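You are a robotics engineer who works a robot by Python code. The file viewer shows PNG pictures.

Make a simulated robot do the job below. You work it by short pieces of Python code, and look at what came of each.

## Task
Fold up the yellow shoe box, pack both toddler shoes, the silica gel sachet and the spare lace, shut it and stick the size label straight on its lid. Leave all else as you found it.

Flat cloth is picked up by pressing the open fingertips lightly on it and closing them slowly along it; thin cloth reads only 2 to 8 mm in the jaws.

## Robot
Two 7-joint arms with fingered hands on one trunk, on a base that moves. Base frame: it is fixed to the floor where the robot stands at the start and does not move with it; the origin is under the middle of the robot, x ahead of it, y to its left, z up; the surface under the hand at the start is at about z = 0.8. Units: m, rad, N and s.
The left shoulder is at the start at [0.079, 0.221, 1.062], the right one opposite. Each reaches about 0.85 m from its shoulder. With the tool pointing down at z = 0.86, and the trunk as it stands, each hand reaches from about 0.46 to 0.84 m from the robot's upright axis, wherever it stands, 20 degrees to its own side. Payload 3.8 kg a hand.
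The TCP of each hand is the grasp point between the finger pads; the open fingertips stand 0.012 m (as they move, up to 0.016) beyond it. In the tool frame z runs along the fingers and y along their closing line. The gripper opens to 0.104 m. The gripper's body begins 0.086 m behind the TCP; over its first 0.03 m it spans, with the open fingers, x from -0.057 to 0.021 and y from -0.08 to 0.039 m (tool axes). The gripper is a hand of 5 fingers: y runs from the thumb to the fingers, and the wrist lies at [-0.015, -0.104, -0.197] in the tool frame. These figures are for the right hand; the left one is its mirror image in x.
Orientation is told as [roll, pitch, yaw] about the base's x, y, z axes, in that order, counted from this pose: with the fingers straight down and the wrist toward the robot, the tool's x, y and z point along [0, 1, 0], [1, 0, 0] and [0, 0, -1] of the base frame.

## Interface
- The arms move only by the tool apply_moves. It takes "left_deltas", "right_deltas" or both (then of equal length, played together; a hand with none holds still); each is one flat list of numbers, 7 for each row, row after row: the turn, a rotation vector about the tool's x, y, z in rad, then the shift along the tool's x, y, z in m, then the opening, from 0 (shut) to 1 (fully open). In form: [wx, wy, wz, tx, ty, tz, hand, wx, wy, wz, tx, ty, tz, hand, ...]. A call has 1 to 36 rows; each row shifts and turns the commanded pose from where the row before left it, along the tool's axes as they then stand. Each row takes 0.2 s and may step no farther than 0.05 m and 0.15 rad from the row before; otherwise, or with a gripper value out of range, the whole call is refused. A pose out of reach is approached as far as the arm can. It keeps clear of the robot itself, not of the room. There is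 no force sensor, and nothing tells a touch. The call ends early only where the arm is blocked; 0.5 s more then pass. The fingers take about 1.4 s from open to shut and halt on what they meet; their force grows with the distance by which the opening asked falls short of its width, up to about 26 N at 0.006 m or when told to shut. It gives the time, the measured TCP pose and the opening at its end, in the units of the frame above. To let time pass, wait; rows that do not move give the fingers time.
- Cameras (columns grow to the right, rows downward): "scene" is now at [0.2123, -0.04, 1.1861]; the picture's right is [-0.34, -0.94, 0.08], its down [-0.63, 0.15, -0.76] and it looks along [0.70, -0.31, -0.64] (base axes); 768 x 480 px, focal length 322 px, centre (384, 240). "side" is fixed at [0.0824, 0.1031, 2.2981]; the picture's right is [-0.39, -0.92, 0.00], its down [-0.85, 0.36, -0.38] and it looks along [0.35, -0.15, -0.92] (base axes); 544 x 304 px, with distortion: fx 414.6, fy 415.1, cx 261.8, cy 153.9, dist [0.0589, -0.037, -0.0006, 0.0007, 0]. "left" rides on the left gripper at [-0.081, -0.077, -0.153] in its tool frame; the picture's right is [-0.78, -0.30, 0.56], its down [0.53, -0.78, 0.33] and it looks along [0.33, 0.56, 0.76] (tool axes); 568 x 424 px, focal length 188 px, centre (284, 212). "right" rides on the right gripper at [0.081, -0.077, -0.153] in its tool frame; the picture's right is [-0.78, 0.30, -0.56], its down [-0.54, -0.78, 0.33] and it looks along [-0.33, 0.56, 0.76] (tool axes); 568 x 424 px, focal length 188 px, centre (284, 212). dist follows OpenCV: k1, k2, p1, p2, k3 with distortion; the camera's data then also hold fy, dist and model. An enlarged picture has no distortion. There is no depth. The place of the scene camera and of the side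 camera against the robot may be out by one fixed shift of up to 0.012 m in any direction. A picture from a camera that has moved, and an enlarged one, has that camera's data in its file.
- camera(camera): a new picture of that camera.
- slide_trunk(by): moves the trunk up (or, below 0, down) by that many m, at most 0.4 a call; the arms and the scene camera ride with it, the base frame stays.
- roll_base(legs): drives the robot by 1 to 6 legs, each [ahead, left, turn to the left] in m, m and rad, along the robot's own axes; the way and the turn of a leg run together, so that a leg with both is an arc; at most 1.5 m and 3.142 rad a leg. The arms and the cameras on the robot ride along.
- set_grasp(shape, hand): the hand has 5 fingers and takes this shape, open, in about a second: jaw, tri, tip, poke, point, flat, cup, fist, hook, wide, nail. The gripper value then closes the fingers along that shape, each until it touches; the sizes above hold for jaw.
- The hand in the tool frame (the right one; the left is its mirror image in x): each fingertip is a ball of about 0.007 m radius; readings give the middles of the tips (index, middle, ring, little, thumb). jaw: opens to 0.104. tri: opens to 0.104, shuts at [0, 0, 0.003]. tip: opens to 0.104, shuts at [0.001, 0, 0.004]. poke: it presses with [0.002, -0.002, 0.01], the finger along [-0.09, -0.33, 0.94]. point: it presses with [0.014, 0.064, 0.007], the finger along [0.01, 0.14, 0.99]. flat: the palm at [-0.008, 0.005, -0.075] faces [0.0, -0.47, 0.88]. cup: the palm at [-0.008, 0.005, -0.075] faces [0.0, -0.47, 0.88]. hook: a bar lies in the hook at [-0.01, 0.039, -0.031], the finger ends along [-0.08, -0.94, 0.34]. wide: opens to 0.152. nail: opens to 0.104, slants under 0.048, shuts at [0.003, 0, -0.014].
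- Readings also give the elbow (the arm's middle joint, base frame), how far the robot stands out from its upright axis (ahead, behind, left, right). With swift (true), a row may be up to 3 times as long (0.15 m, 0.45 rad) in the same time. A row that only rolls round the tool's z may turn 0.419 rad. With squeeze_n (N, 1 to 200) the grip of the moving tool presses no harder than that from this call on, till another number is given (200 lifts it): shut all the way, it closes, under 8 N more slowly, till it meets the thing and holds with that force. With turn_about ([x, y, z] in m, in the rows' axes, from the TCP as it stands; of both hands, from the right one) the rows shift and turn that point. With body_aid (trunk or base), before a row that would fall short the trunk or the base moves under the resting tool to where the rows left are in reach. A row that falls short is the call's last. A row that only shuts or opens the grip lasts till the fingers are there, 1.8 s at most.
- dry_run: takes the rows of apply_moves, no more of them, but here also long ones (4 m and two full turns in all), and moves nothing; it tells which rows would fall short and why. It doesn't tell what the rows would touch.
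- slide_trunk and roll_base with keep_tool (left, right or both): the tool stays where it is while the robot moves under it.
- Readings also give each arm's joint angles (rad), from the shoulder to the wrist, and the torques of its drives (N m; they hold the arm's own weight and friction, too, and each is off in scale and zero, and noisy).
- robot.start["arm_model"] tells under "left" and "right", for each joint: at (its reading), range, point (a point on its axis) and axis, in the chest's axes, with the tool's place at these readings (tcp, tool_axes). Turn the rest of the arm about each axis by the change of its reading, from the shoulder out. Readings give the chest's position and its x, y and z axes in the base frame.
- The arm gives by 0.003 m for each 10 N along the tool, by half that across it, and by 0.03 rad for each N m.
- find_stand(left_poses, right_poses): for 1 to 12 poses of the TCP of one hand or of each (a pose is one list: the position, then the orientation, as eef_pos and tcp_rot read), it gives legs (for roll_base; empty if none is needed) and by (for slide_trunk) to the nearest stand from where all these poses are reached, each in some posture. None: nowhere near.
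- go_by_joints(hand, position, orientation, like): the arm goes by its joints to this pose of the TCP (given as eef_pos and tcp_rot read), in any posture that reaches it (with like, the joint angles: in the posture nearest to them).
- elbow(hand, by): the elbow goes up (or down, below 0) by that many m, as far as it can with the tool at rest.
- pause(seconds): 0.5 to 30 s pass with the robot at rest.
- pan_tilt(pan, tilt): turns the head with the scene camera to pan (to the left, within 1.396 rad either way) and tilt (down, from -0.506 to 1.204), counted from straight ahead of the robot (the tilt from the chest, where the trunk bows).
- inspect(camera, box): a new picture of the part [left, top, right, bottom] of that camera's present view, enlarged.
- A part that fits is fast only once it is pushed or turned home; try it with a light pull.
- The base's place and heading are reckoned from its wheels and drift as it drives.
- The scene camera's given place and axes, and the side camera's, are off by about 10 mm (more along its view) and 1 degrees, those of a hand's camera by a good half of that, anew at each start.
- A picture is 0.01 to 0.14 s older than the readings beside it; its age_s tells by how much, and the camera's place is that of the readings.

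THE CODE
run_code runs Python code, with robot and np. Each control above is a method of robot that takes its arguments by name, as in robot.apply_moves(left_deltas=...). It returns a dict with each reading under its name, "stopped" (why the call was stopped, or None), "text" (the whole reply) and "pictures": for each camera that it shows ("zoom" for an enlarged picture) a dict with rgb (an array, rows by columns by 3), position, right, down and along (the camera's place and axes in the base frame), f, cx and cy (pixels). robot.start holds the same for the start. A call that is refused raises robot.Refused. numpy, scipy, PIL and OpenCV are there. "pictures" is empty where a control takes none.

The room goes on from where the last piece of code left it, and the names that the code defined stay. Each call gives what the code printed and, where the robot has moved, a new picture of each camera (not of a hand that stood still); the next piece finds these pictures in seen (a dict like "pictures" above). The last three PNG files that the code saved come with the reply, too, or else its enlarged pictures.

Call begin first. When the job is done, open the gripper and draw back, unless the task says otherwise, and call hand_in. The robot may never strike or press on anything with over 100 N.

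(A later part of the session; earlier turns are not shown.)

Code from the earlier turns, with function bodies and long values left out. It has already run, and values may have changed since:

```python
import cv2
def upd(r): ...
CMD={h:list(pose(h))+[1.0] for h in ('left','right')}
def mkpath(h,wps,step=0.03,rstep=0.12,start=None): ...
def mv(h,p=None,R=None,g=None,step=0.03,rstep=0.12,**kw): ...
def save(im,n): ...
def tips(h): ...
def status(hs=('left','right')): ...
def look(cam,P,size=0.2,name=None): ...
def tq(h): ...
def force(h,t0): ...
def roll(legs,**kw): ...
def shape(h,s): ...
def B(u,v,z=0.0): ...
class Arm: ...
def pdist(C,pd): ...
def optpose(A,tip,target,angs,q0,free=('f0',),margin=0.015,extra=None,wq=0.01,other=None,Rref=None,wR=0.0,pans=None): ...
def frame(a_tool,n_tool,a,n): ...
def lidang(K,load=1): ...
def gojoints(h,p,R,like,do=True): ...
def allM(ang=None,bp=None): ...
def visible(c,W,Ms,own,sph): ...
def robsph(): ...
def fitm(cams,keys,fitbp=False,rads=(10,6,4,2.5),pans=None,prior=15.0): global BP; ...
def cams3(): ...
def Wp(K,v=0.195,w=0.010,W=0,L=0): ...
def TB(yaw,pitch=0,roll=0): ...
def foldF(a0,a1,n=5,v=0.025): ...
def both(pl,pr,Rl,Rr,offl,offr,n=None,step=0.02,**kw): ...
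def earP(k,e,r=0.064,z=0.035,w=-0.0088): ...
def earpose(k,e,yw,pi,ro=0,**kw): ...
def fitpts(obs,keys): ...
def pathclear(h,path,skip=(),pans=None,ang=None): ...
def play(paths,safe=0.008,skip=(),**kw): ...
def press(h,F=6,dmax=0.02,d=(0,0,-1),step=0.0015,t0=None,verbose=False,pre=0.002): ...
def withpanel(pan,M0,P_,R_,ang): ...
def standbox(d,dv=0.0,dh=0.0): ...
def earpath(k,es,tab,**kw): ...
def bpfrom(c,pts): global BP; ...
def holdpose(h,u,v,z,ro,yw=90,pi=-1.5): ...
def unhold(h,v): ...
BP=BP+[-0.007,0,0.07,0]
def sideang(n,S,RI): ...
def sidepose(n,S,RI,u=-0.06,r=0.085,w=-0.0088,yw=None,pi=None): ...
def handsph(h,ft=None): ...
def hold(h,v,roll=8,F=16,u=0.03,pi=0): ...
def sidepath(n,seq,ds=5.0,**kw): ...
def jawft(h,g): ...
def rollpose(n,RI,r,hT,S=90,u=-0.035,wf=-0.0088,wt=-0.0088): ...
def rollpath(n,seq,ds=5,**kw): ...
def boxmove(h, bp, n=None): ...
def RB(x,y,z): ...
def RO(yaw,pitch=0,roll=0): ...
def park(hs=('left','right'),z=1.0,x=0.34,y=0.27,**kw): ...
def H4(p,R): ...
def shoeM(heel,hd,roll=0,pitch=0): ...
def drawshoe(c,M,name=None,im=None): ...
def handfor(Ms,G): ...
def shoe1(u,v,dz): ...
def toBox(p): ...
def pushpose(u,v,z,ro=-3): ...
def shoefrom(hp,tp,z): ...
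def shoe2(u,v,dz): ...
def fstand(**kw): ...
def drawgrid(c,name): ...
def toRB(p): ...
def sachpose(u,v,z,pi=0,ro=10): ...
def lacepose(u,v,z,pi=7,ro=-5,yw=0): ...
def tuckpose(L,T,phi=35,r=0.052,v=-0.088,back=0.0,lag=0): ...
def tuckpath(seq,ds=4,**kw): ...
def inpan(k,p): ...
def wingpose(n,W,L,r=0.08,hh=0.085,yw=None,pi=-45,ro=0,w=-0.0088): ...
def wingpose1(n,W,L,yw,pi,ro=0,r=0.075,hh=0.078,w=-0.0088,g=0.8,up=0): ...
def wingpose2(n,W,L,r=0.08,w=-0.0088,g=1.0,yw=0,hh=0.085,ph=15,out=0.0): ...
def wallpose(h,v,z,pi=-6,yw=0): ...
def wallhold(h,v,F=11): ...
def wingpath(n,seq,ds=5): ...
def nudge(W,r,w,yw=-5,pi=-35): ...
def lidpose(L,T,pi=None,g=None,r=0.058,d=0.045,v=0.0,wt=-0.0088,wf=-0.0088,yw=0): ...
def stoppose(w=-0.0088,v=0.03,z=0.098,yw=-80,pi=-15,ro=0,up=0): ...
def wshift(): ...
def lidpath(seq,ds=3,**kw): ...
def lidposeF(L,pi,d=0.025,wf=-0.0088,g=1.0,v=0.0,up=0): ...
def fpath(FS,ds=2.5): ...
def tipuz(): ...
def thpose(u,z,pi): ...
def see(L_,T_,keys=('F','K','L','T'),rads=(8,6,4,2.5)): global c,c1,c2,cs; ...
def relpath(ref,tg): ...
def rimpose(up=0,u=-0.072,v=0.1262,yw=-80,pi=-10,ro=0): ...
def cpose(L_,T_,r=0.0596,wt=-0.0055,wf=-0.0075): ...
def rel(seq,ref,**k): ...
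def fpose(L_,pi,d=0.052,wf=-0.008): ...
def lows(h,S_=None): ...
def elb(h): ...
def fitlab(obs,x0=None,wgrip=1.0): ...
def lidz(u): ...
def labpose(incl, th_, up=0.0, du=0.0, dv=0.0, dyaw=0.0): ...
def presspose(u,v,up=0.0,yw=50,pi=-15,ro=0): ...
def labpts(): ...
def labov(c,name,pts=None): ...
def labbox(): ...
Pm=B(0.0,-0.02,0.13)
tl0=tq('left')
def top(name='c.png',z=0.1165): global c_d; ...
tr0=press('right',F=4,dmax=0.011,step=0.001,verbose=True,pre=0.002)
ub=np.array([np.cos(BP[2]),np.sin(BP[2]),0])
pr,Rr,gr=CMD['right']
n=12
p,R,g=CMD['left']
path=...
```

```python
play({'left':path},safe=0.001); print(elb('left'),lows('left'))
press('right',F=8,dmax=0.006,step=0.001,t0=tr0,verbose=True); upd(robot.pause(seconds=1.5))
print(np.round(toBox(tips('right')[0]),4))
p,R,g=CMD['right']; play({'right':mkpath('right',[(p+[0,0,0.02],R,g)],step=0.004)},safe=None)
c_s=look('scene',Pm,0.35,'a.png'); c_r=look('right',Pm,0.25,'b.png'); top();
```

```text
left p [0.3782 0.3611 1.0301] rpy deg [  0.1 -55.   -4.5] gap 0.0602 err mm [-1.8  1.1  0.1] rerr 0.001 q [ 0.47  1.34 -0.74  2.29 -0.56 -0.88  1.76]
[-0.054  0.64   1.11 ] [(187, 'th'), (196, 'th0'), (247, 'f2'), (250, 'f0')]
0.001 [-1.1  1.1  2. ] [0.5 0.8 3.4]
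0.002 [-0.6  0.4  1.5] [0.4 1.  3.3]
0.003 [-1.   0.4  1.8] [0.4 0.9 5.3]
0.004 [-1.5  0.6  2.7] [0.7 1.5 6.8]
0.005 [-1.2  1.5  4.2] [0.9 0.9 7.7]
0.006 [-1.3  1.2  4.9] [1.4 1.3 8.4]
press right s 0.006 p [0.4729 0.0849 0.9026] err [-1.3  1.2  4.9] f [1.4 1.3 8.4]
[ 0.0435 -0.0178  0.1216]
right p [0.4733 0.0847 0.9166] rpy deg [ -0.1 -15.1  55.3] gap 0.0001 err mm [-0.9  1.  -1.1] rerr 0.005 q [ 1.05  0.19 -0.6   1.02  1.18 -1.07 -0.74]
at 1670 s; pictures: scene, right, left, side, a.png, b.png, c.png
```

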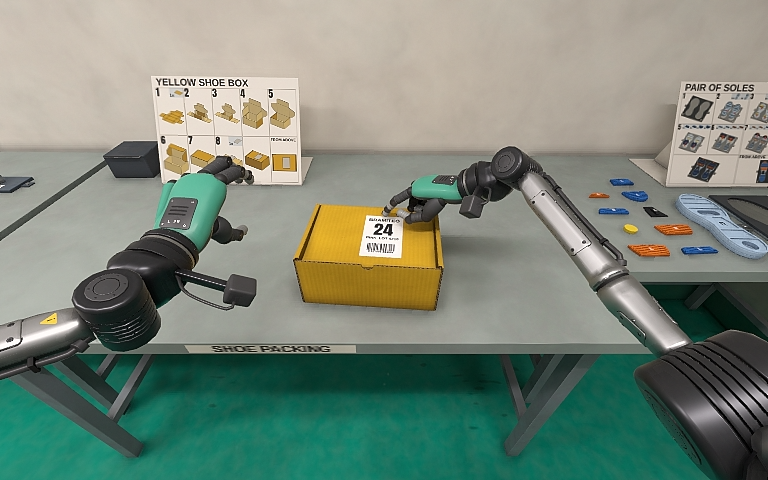

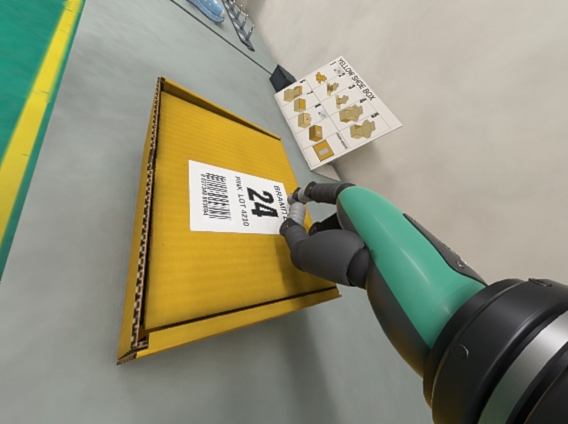

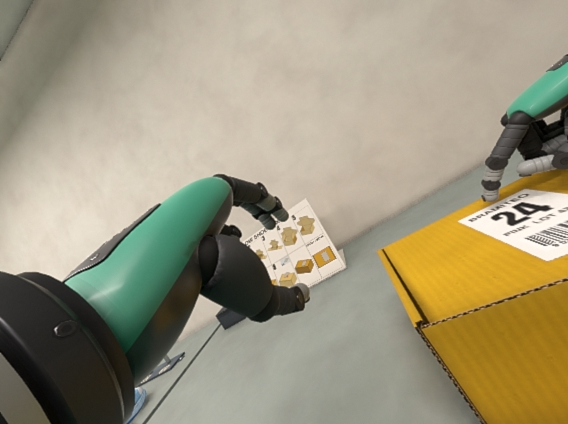

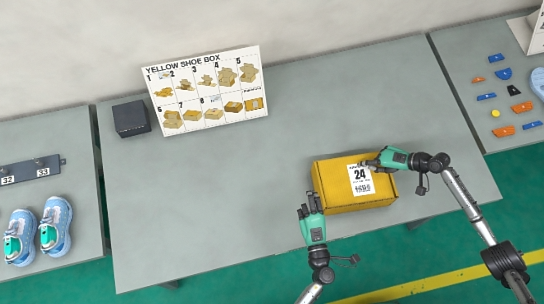

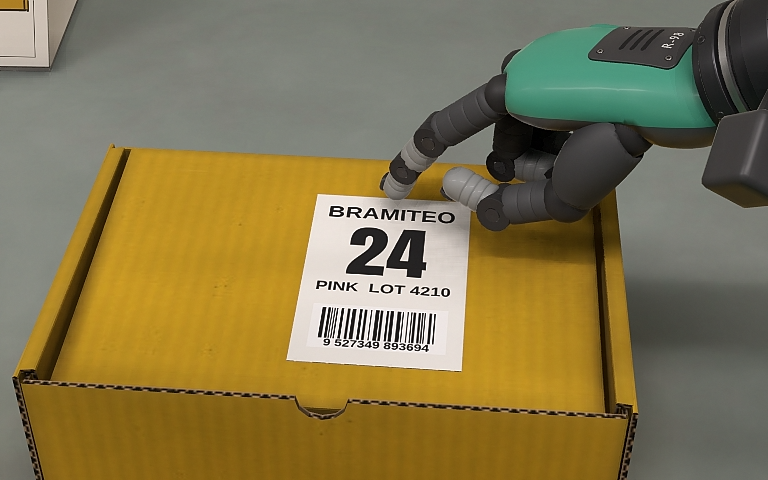

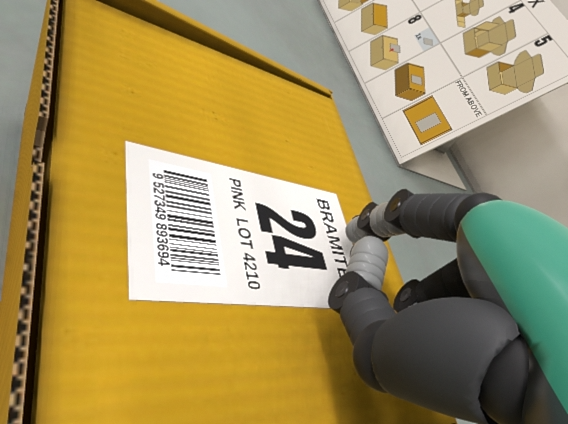

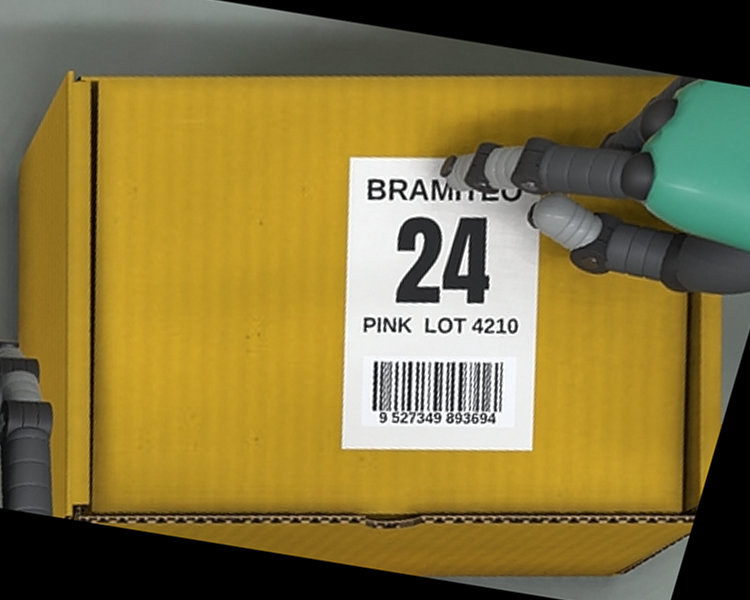

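```python
def lidfit():
    cs=cams3(); c1=look('scene',B(0,0,0.1),0.4); c2=look('right',B(0,0,0.115),0.3); c3=look('left',B(0,0.05,0.115),0.3)
    fitm(cs+[c1,c2,c3],['F','K','L'],True,(5,3,2)); print('lid z rear/front',round(lidz(0.08),4),round(lidz(-0.08),4)); return c1,c2,c3
c1,c2,c3=lidfit()
def dab(u,v,F,dmax=0.012,hold=1.0):
    p1,R=presspose(u,v,0.014,yw=60); p2,_=presspose(u,v,0.005,yw=60)
    play({'right':mkpath('right',[(p1,R,0.0),(p2,R,0.0,0.004)],step=0.02)},safe=0.001,quiet=True)
    t=None; mv('right',CMD['right'][0]+[0,0,-0.002],quiet=True,safe=None); t=tq('right'); p0=CMD['right'][0].copy(); s=0; log=[]
    while s<dmax-1e-9:
        s+=0.001; mv('right',p0+[0,0,-s],quiet=True,check=False,safe=None); f=force('right',t); z=toBox(tips('right')[0])[2]-0.007-lidz(u); log.append((round(f[2],1),round(z*1000,1)))
        if f[2]>F or z<-0.0045: break
    print((u,v),[(float(a),float(b)) for a,b in log]); upd(robot.pause(seconds=hold))
    play({'right':mkpath('right',[(p1,R,0.0)],step=0.005)},safe=None,quiet=True)
dab(0.0,-0.02,6)
c1,c2,c3=lidfit(); save(c1['rgb'],'a.png'); save(c2['rgb'],'b.png'); save(c3['rgb'],'c.png')
```

```text
{'F': '88.3±0.0', 'K': '90.7±0.0', 'L': '92.5±0.1'} BP [ 0.4546  0.1652 -0.0776] n 1996 med 0.05
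lid z rear/front 0.1177 0.1087
(0.0, -0.02) [(-0.2, 2.8), (0.2, 1.5), (0.4, 1.6), (0.4, -0.6), (1.2, 0.3), (1.9, 0.4), (3.4, -1.5), (3.1, 0.7), (4.0, -1.8), (4.6, -0.8), (6.0, -1.7)]
{'F': '89.2±0.0', 'K': '90.1±0.1', 'L': '93.6±0.1'} BP [ 0.4525  0.1658 -0.0763] n 1904 med 0.04
lid z rear/front 0.1177 0.1074
at 1683 s; pictures: scene, right, side, a.png, b.png, c.png
```

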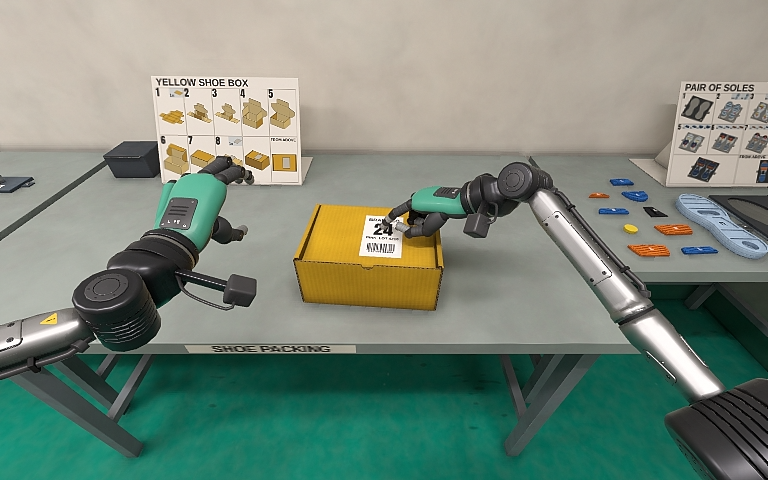

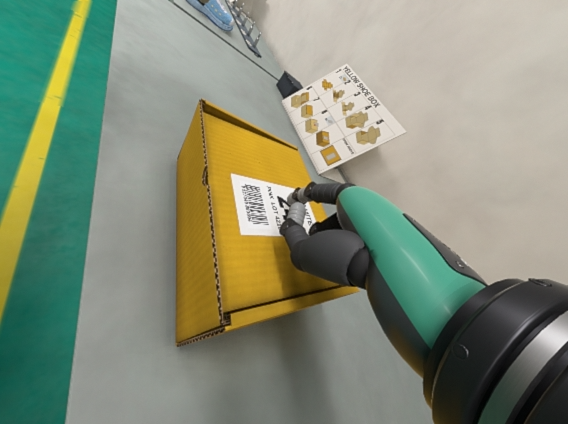

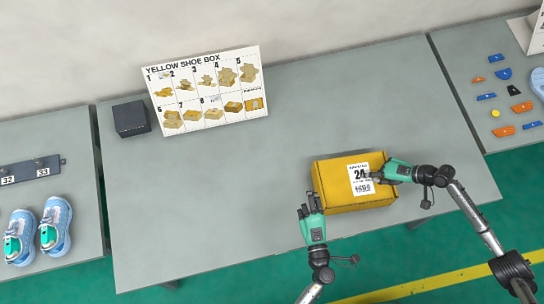

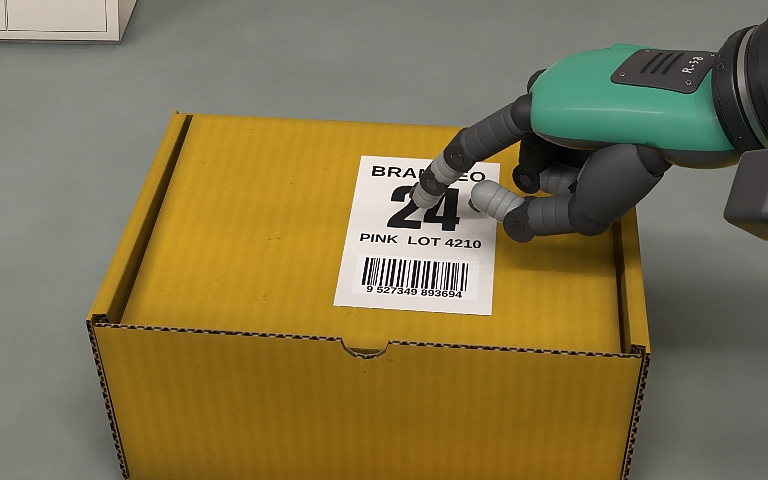

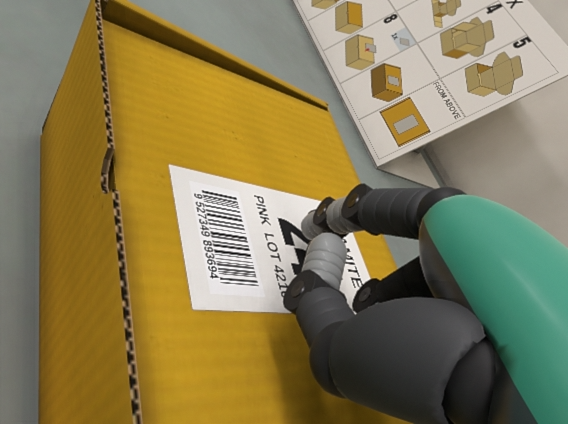

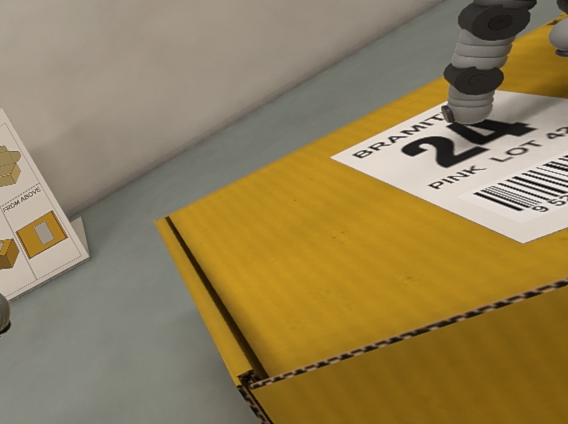

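```python
dab(-0.040,-0.02,5)
for u,v in [(-0.043,0.005),(-0.043,-0.046),(0.044,-0.046),(0.044,0.006)]: dab(u,v,4.5,hold=0.7)
c1,c2,c3=lidfit(); save(c1['rgb'],'a.png'); save(c3['rgb'],'b.png'); im0=top()
```

```text
(-0.04, -0.02) [(0.4, 3.0), (0.4, 1.4), (0.2, 1.1), (0.6, 0.8), (0.7, 0.5), (1.8, 0.8), (2.7, 0.1), (4.1, -0.1), (5.9, -2.4)]
(-0.043, 0.005) [(0.4, 2.6), (0.4, 2.2), (0.5, 0.3), (0.7, -0.4), (1.6, -0.9), (2.4, -1.6), (2.5, -1.5), (4.5, -3.3)]
(-0.043, -0.046) [(-1.0, 2.6), (-0.7, 1.9), (-0.0, 1.8), (0.5, 0.4), (0.9, -1.2), (1.7, -1.5), (2.9, 0.3), (3.2, 0.1), (4.1, 0.1), (5.9, -1.9)]
(0.044, -0.046) [(-0.1, 2.4), (-0.5, 0.8), (0.4, 1.3), (1.0, 1.0), (1.6, -0.9), (2.4, -2.3), (3.1, -2.0), (3.1, -1.9), (4.9, -1.9)]
(0.044, 0.006) [(0.2, -0.3), (0.6, -0.1), (0.8, -0.2), (1.9, -2.5), (3.0, -2.7), (2.9, -0.6), (4.4, -1.2), (4.9, -1.3)]
{'F': '89.2±0.0', 'K': '90.1±0.0', 'L': '93.1±0.1'} BP [ 0.4526  0.166  -0.0766] n 1914 med 0.03
lid z rear/front 0.1177 0.1089
at 1728 s; pictures: scene, right, side, a.png, b.png, c.png
```

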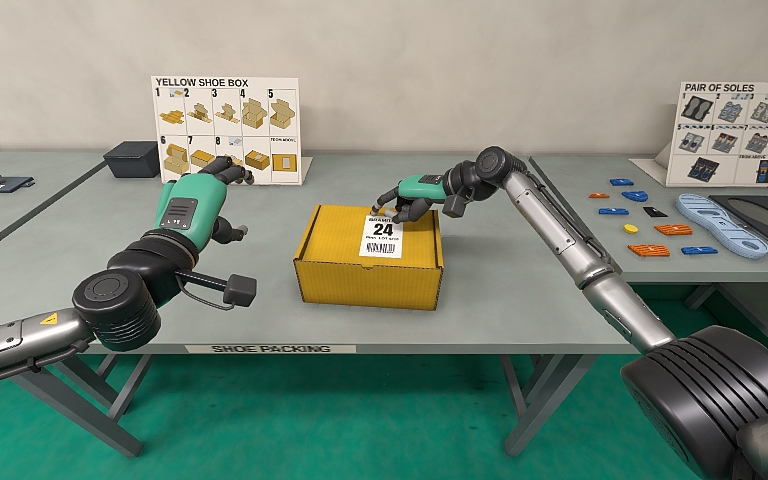

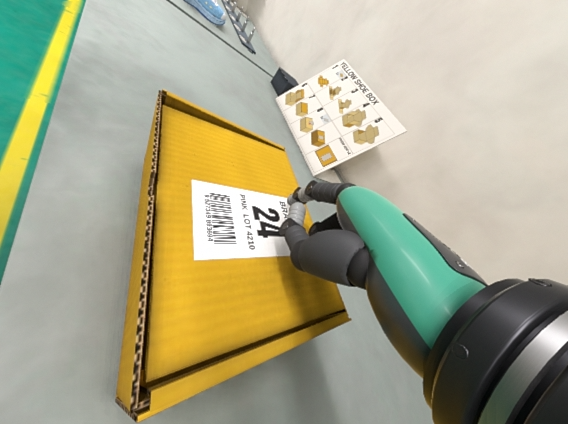

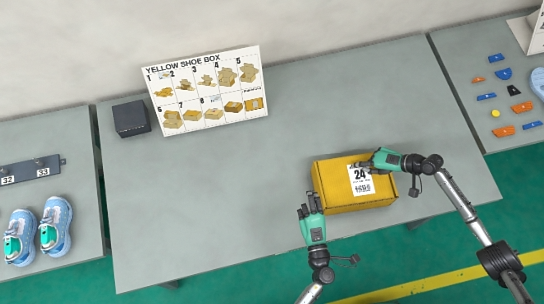

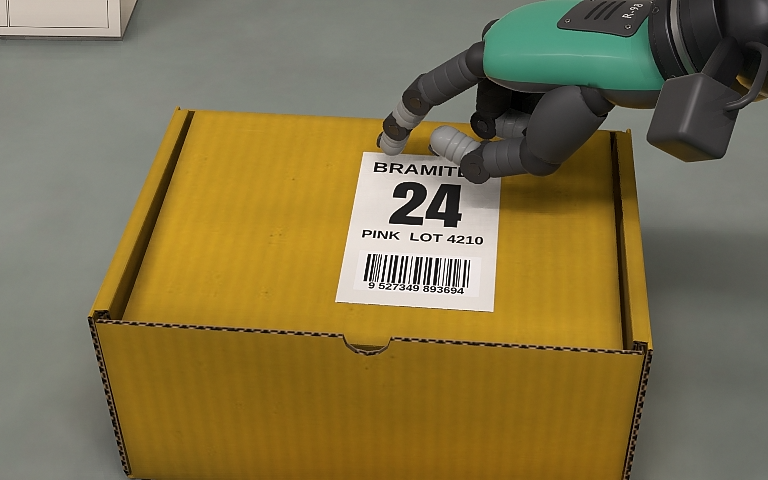

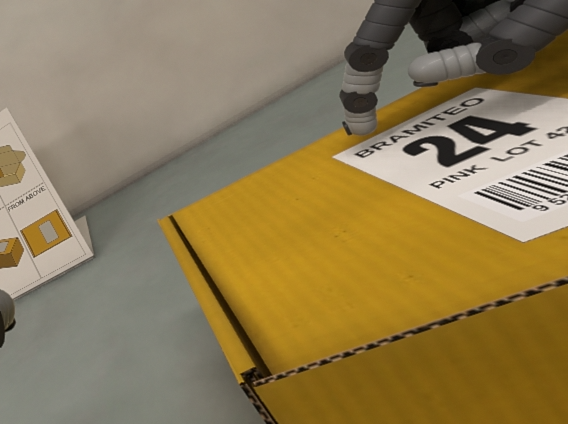

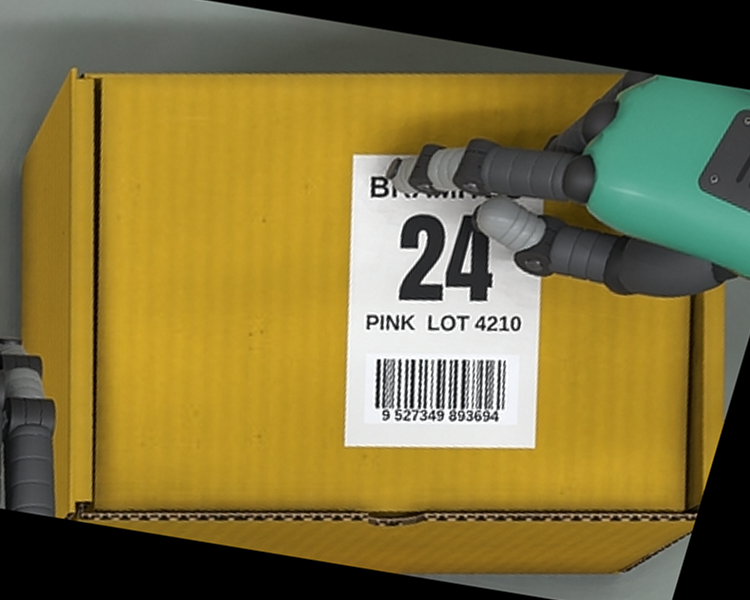

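```python
u,v=0.0,-0.02
p1,R=presspose(u,v,0.014,yw=60); p2,_=presspose(u,v,0.004,yw=60)
play({'right':mkpath('right',[(p1,R,0.0),(p2,R,0.0,0.004)],step=0.02)},safe=0.001,quiet=True)
t_=press('right',F=2.2,dmax=0.008,step=0.001,pre=0.002)
p=CMD['right'][0].copy(); print(np.round(toBox(tips('right')[0]),4))
for i in range(1,8):
    mv('right',p+ub*0.001*i,quiet=True,safe=None,check=False); print(i,np.round(force('right',t_),1),np.round(toBox(tips('right')[0]),4))
p=CMD['right'][0].copy()
play({'right':mkpath('right',[(p+[0,0,0.015],R,0.0,0.005),(presspose(0.03,-0.17,0.07,yw=60)[0],R,0.0,0.03)])},safe=None)
im1=top('c.png')
def edge(im,fix,rng,axis):
    a=im.astype(float)[...,2]; pr=a[fix[0]:fix[1],rng[0]:rng[1]].mean(0) if axis==0 else a[rng[0]:rng[1],fix[0]:fix[1]].mean(1)
    g=np.abs(np.diff(pr)); g=np.maximum(g-0.3*g.max(),0); return rng[0]+1+(g*np.arange(len(g))).sum()/g.sum()
def edgeR(im,fix,rng,axis):
    return edge(im[...,::-1],fix,rng,axis)
for im in (im0,im1): print('label near edge',round(edge(im,(360,500),(435,460),1),2),'left edge',round(edge(im,(380,440),(335,358),0),2),'box front',round(edgeR(im,(150,330),(495,514),1),2),'box rear',round(edgeR(im,(150,330),(60,90),1),2))
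```

```text
press right s 0.005 p [0.4256 0.0856 0.9008] err [-2.9 -3.  -1.1] f [0.  0.2 2.7]
[-0.0019 -0.0225  0.118 ]
1 [-0.5  0.1  3.5] [-0.0016 -0.0224  0.1187]
2 [-1.2  0.4  4.4] [-0.0007 -0.0204  0.118 ]
3 [-1.  1.  4.] [ 0.0003 -0.0211  0.1183]
4 [-2.4  0.4  4.8] [ 0.0016 -0.0209  0.1205]
5 [-2.4  0.7  4.6] [ 0.0016 -0.0206  0.1205]
6 [-1.2  1.2  3.4] [ 0.004  -0.0217  0.119 ]
7 [-2.   0.7  3.8] [ 0.0054 -0.0224  0.119 ]
right p [ 0.4439 -0.0641  0.9735] rpy deg [ -0.1 -15.   55.4] gap 0.096 err mm [-3.  -0.9 -3.1] rerr 0.004 q [ 1.02  0.49 -0.46  1.2   1.36 -1.29 -0.82]
label near edge 447.17 left edge 345.49 box front 512.18 box rear 73.97
label near edge 447.07 left edge 345.48 box front 512.13 box rear 73.88
at 1739 s; pictures: scene, right, side, c.png
```

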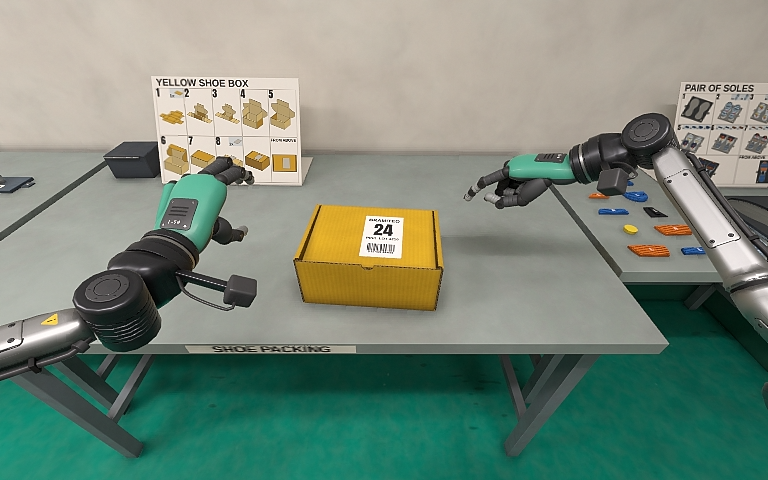

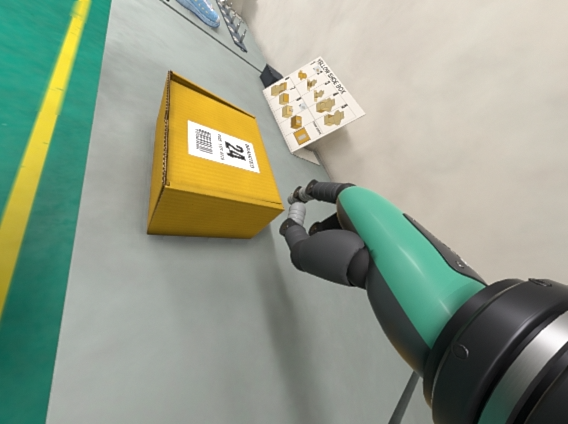

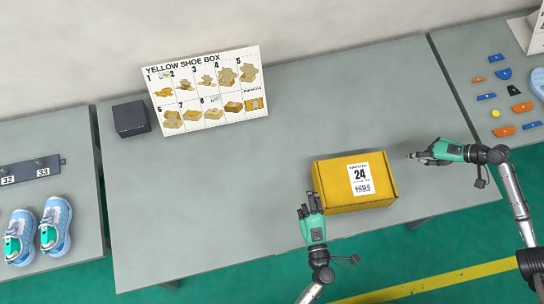

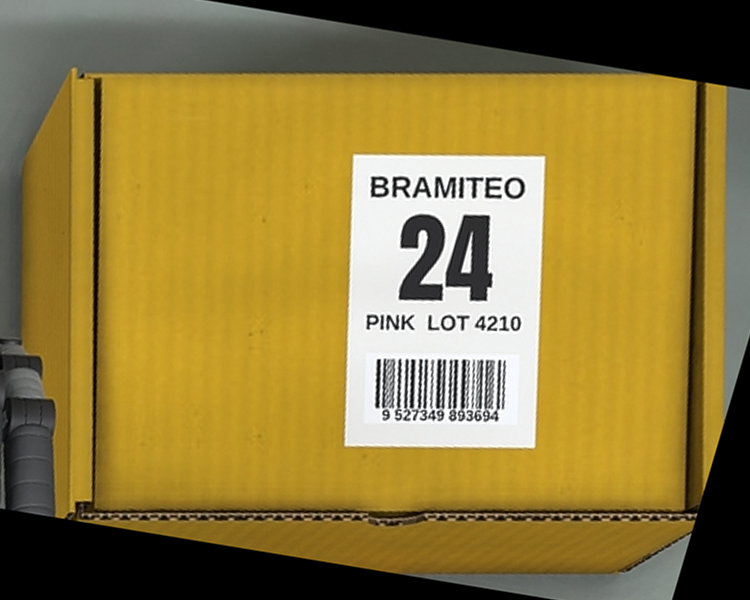

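```python
p,R,g=CMD['right']
play({'right':mkpath('right',[(p+[-0.04,-0.04,0.07],R,0.0)],step=0.03)})
shape('right','jaw')
p,R,g=CMD['left']
play({'left':mkpath('left',[(p+[0.02,0.10,0.03],R,1.0)],step=0.02)},squeeze_n=200)
c3=look('left',B(0,0.05,0.08),0.45); c2=look('right',B(0,-0.03,0.08),0.45,'b.png')
roll([[-0.12,0.0,0.0]])
upd(robot.pause(seconds=10)); status()
c1=look('scene',B(0,0,0.08),0.45,'a.png'); top('c.png');
```

```text
right p [ 0.4025 -0.1048  1.0444] rpy deg [ -0.2 -15.   55.4] gap 0.096 err mm [-4.4 -1.6 -2.2] rerr 0.005 q [ 1.03  0.62 -0.37  1.38  1.44 -1.43 -0.71]
left p [0.399  0.4615 1.0589] rpy deg [  0.1 -55.   -4.6] gap 0.0974 err mm [-1.   1.5 -1.1] rerr 0.001 q [ 0.44  1.67 -0.69  2.17 -0.65 -0.68  2.19]
base [-0.299   0.1601 -0.0839] None
left p [0.2822 0.4702 1.0592] rpy deg [  0.1 -55.   -4.7] gap 0.0974 err mm [-1.1  0.1 -0.7] rerr 0.002 q [ 0.44  1.67 -0.69  2.16 -0.65 -0.68  2.19]
right p [ 0.2858 -0.096   1.0456] rpy deg [ -0.1 -14.9  55.4] gap 0.0955 err mm [-0.8  0.6  1.3] rerr 0.0 q [ 1.03  0.62 -0.37  1.37  1.44 -1.43 -0.71]
at 1758 s; pictures: scene, right, left, side, b.png, a.png, c.png
```

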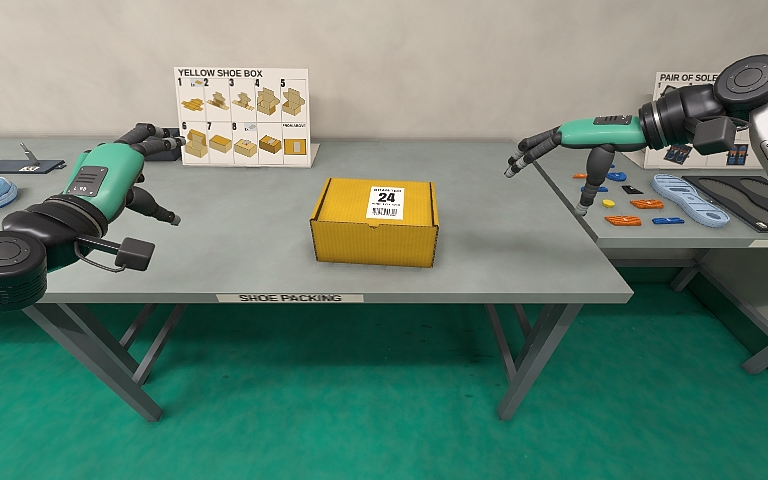

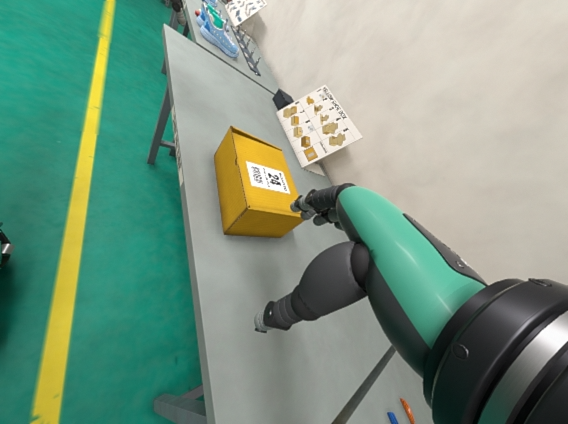

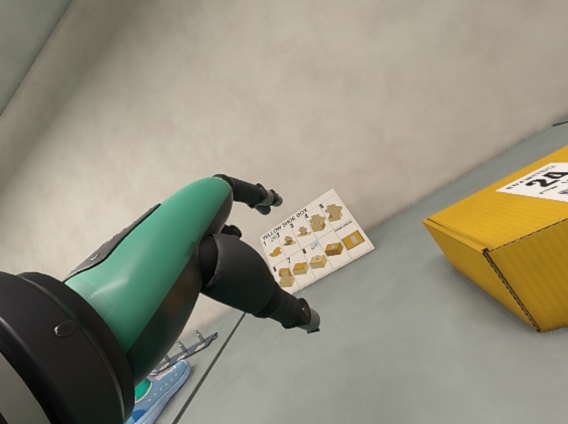

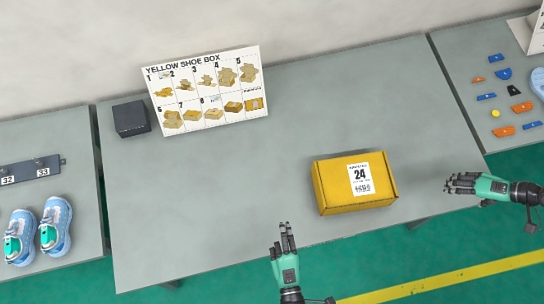

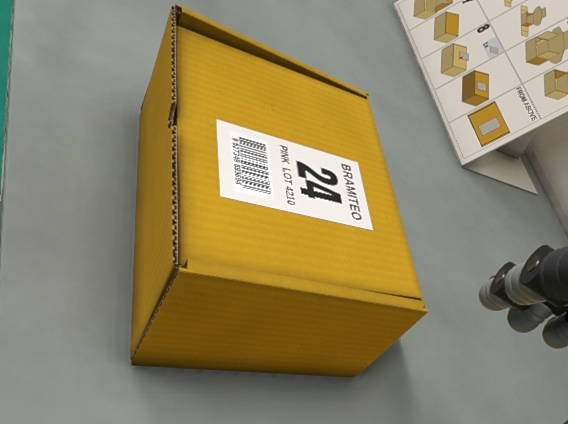

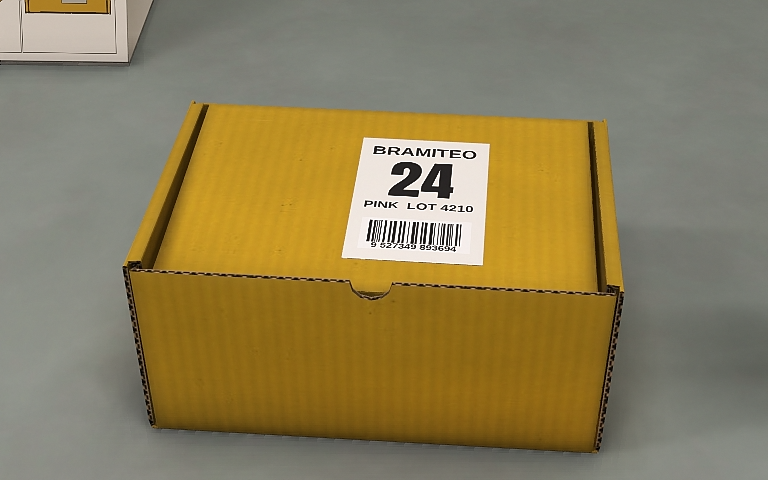

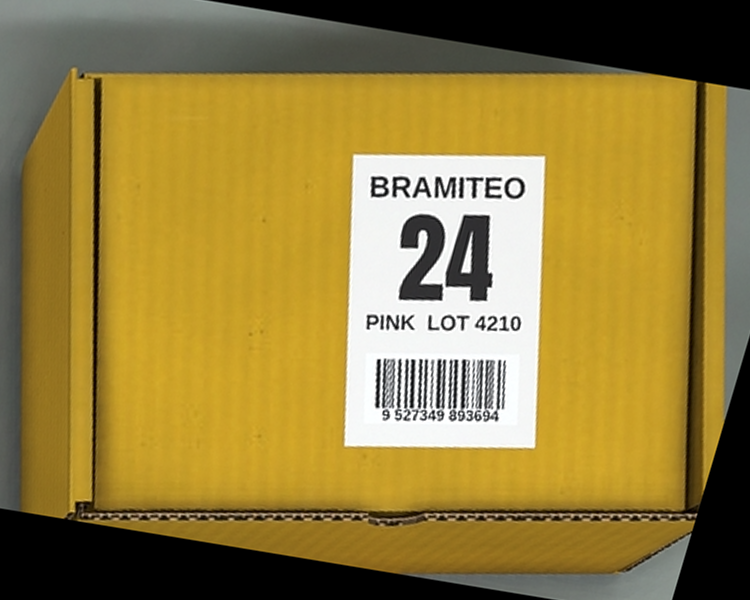

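```python
a=robot.start['pictures']['side']['rgb']; b=robot.camera(camera='side')['pictures']['side']['rgb']
d=np.clip(np.abs(a.astype(int)-b.astype(int))*3,0,255).astype(np.uint8)
save(cv2.resize(np.vstack([a,b,d]),None,fx=1.4,fy=1.4),'a.png')
```

```text
at 1760 s; pictures: a.png
```

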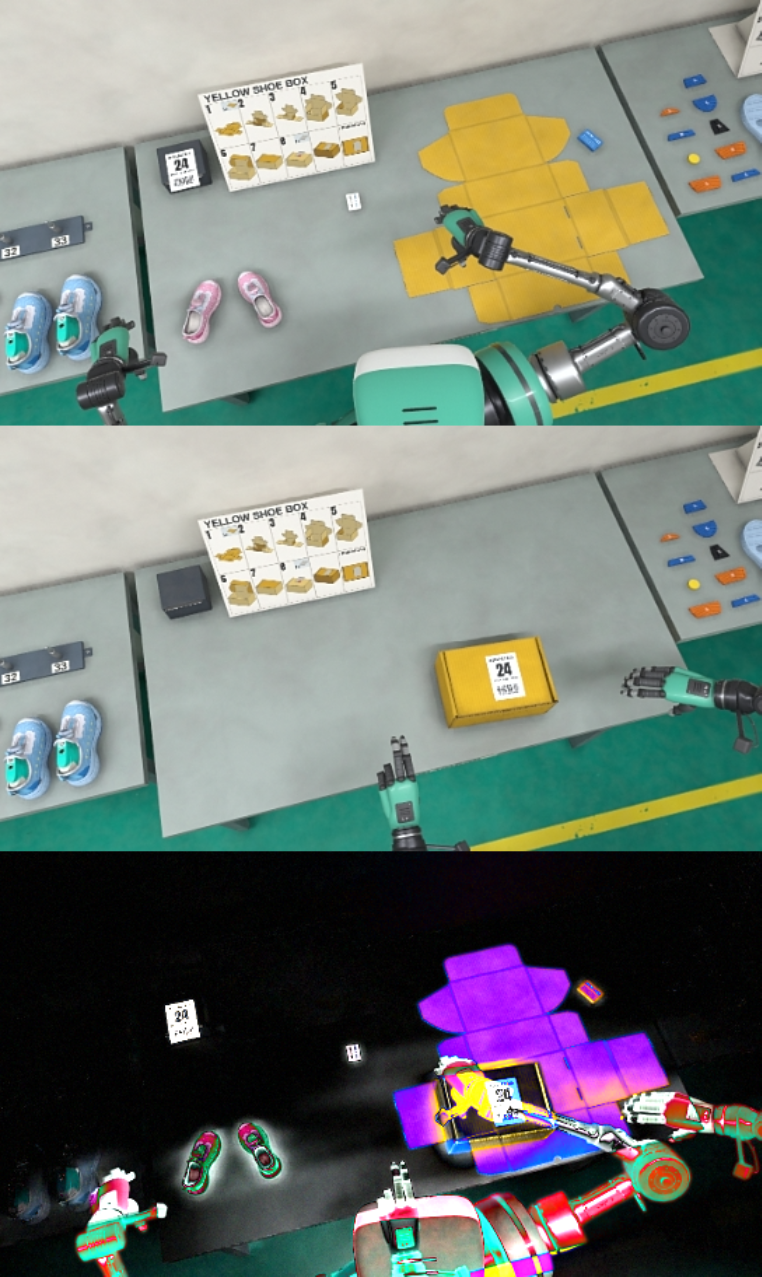

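Request:
hand_in()

```text
Handed in.
```

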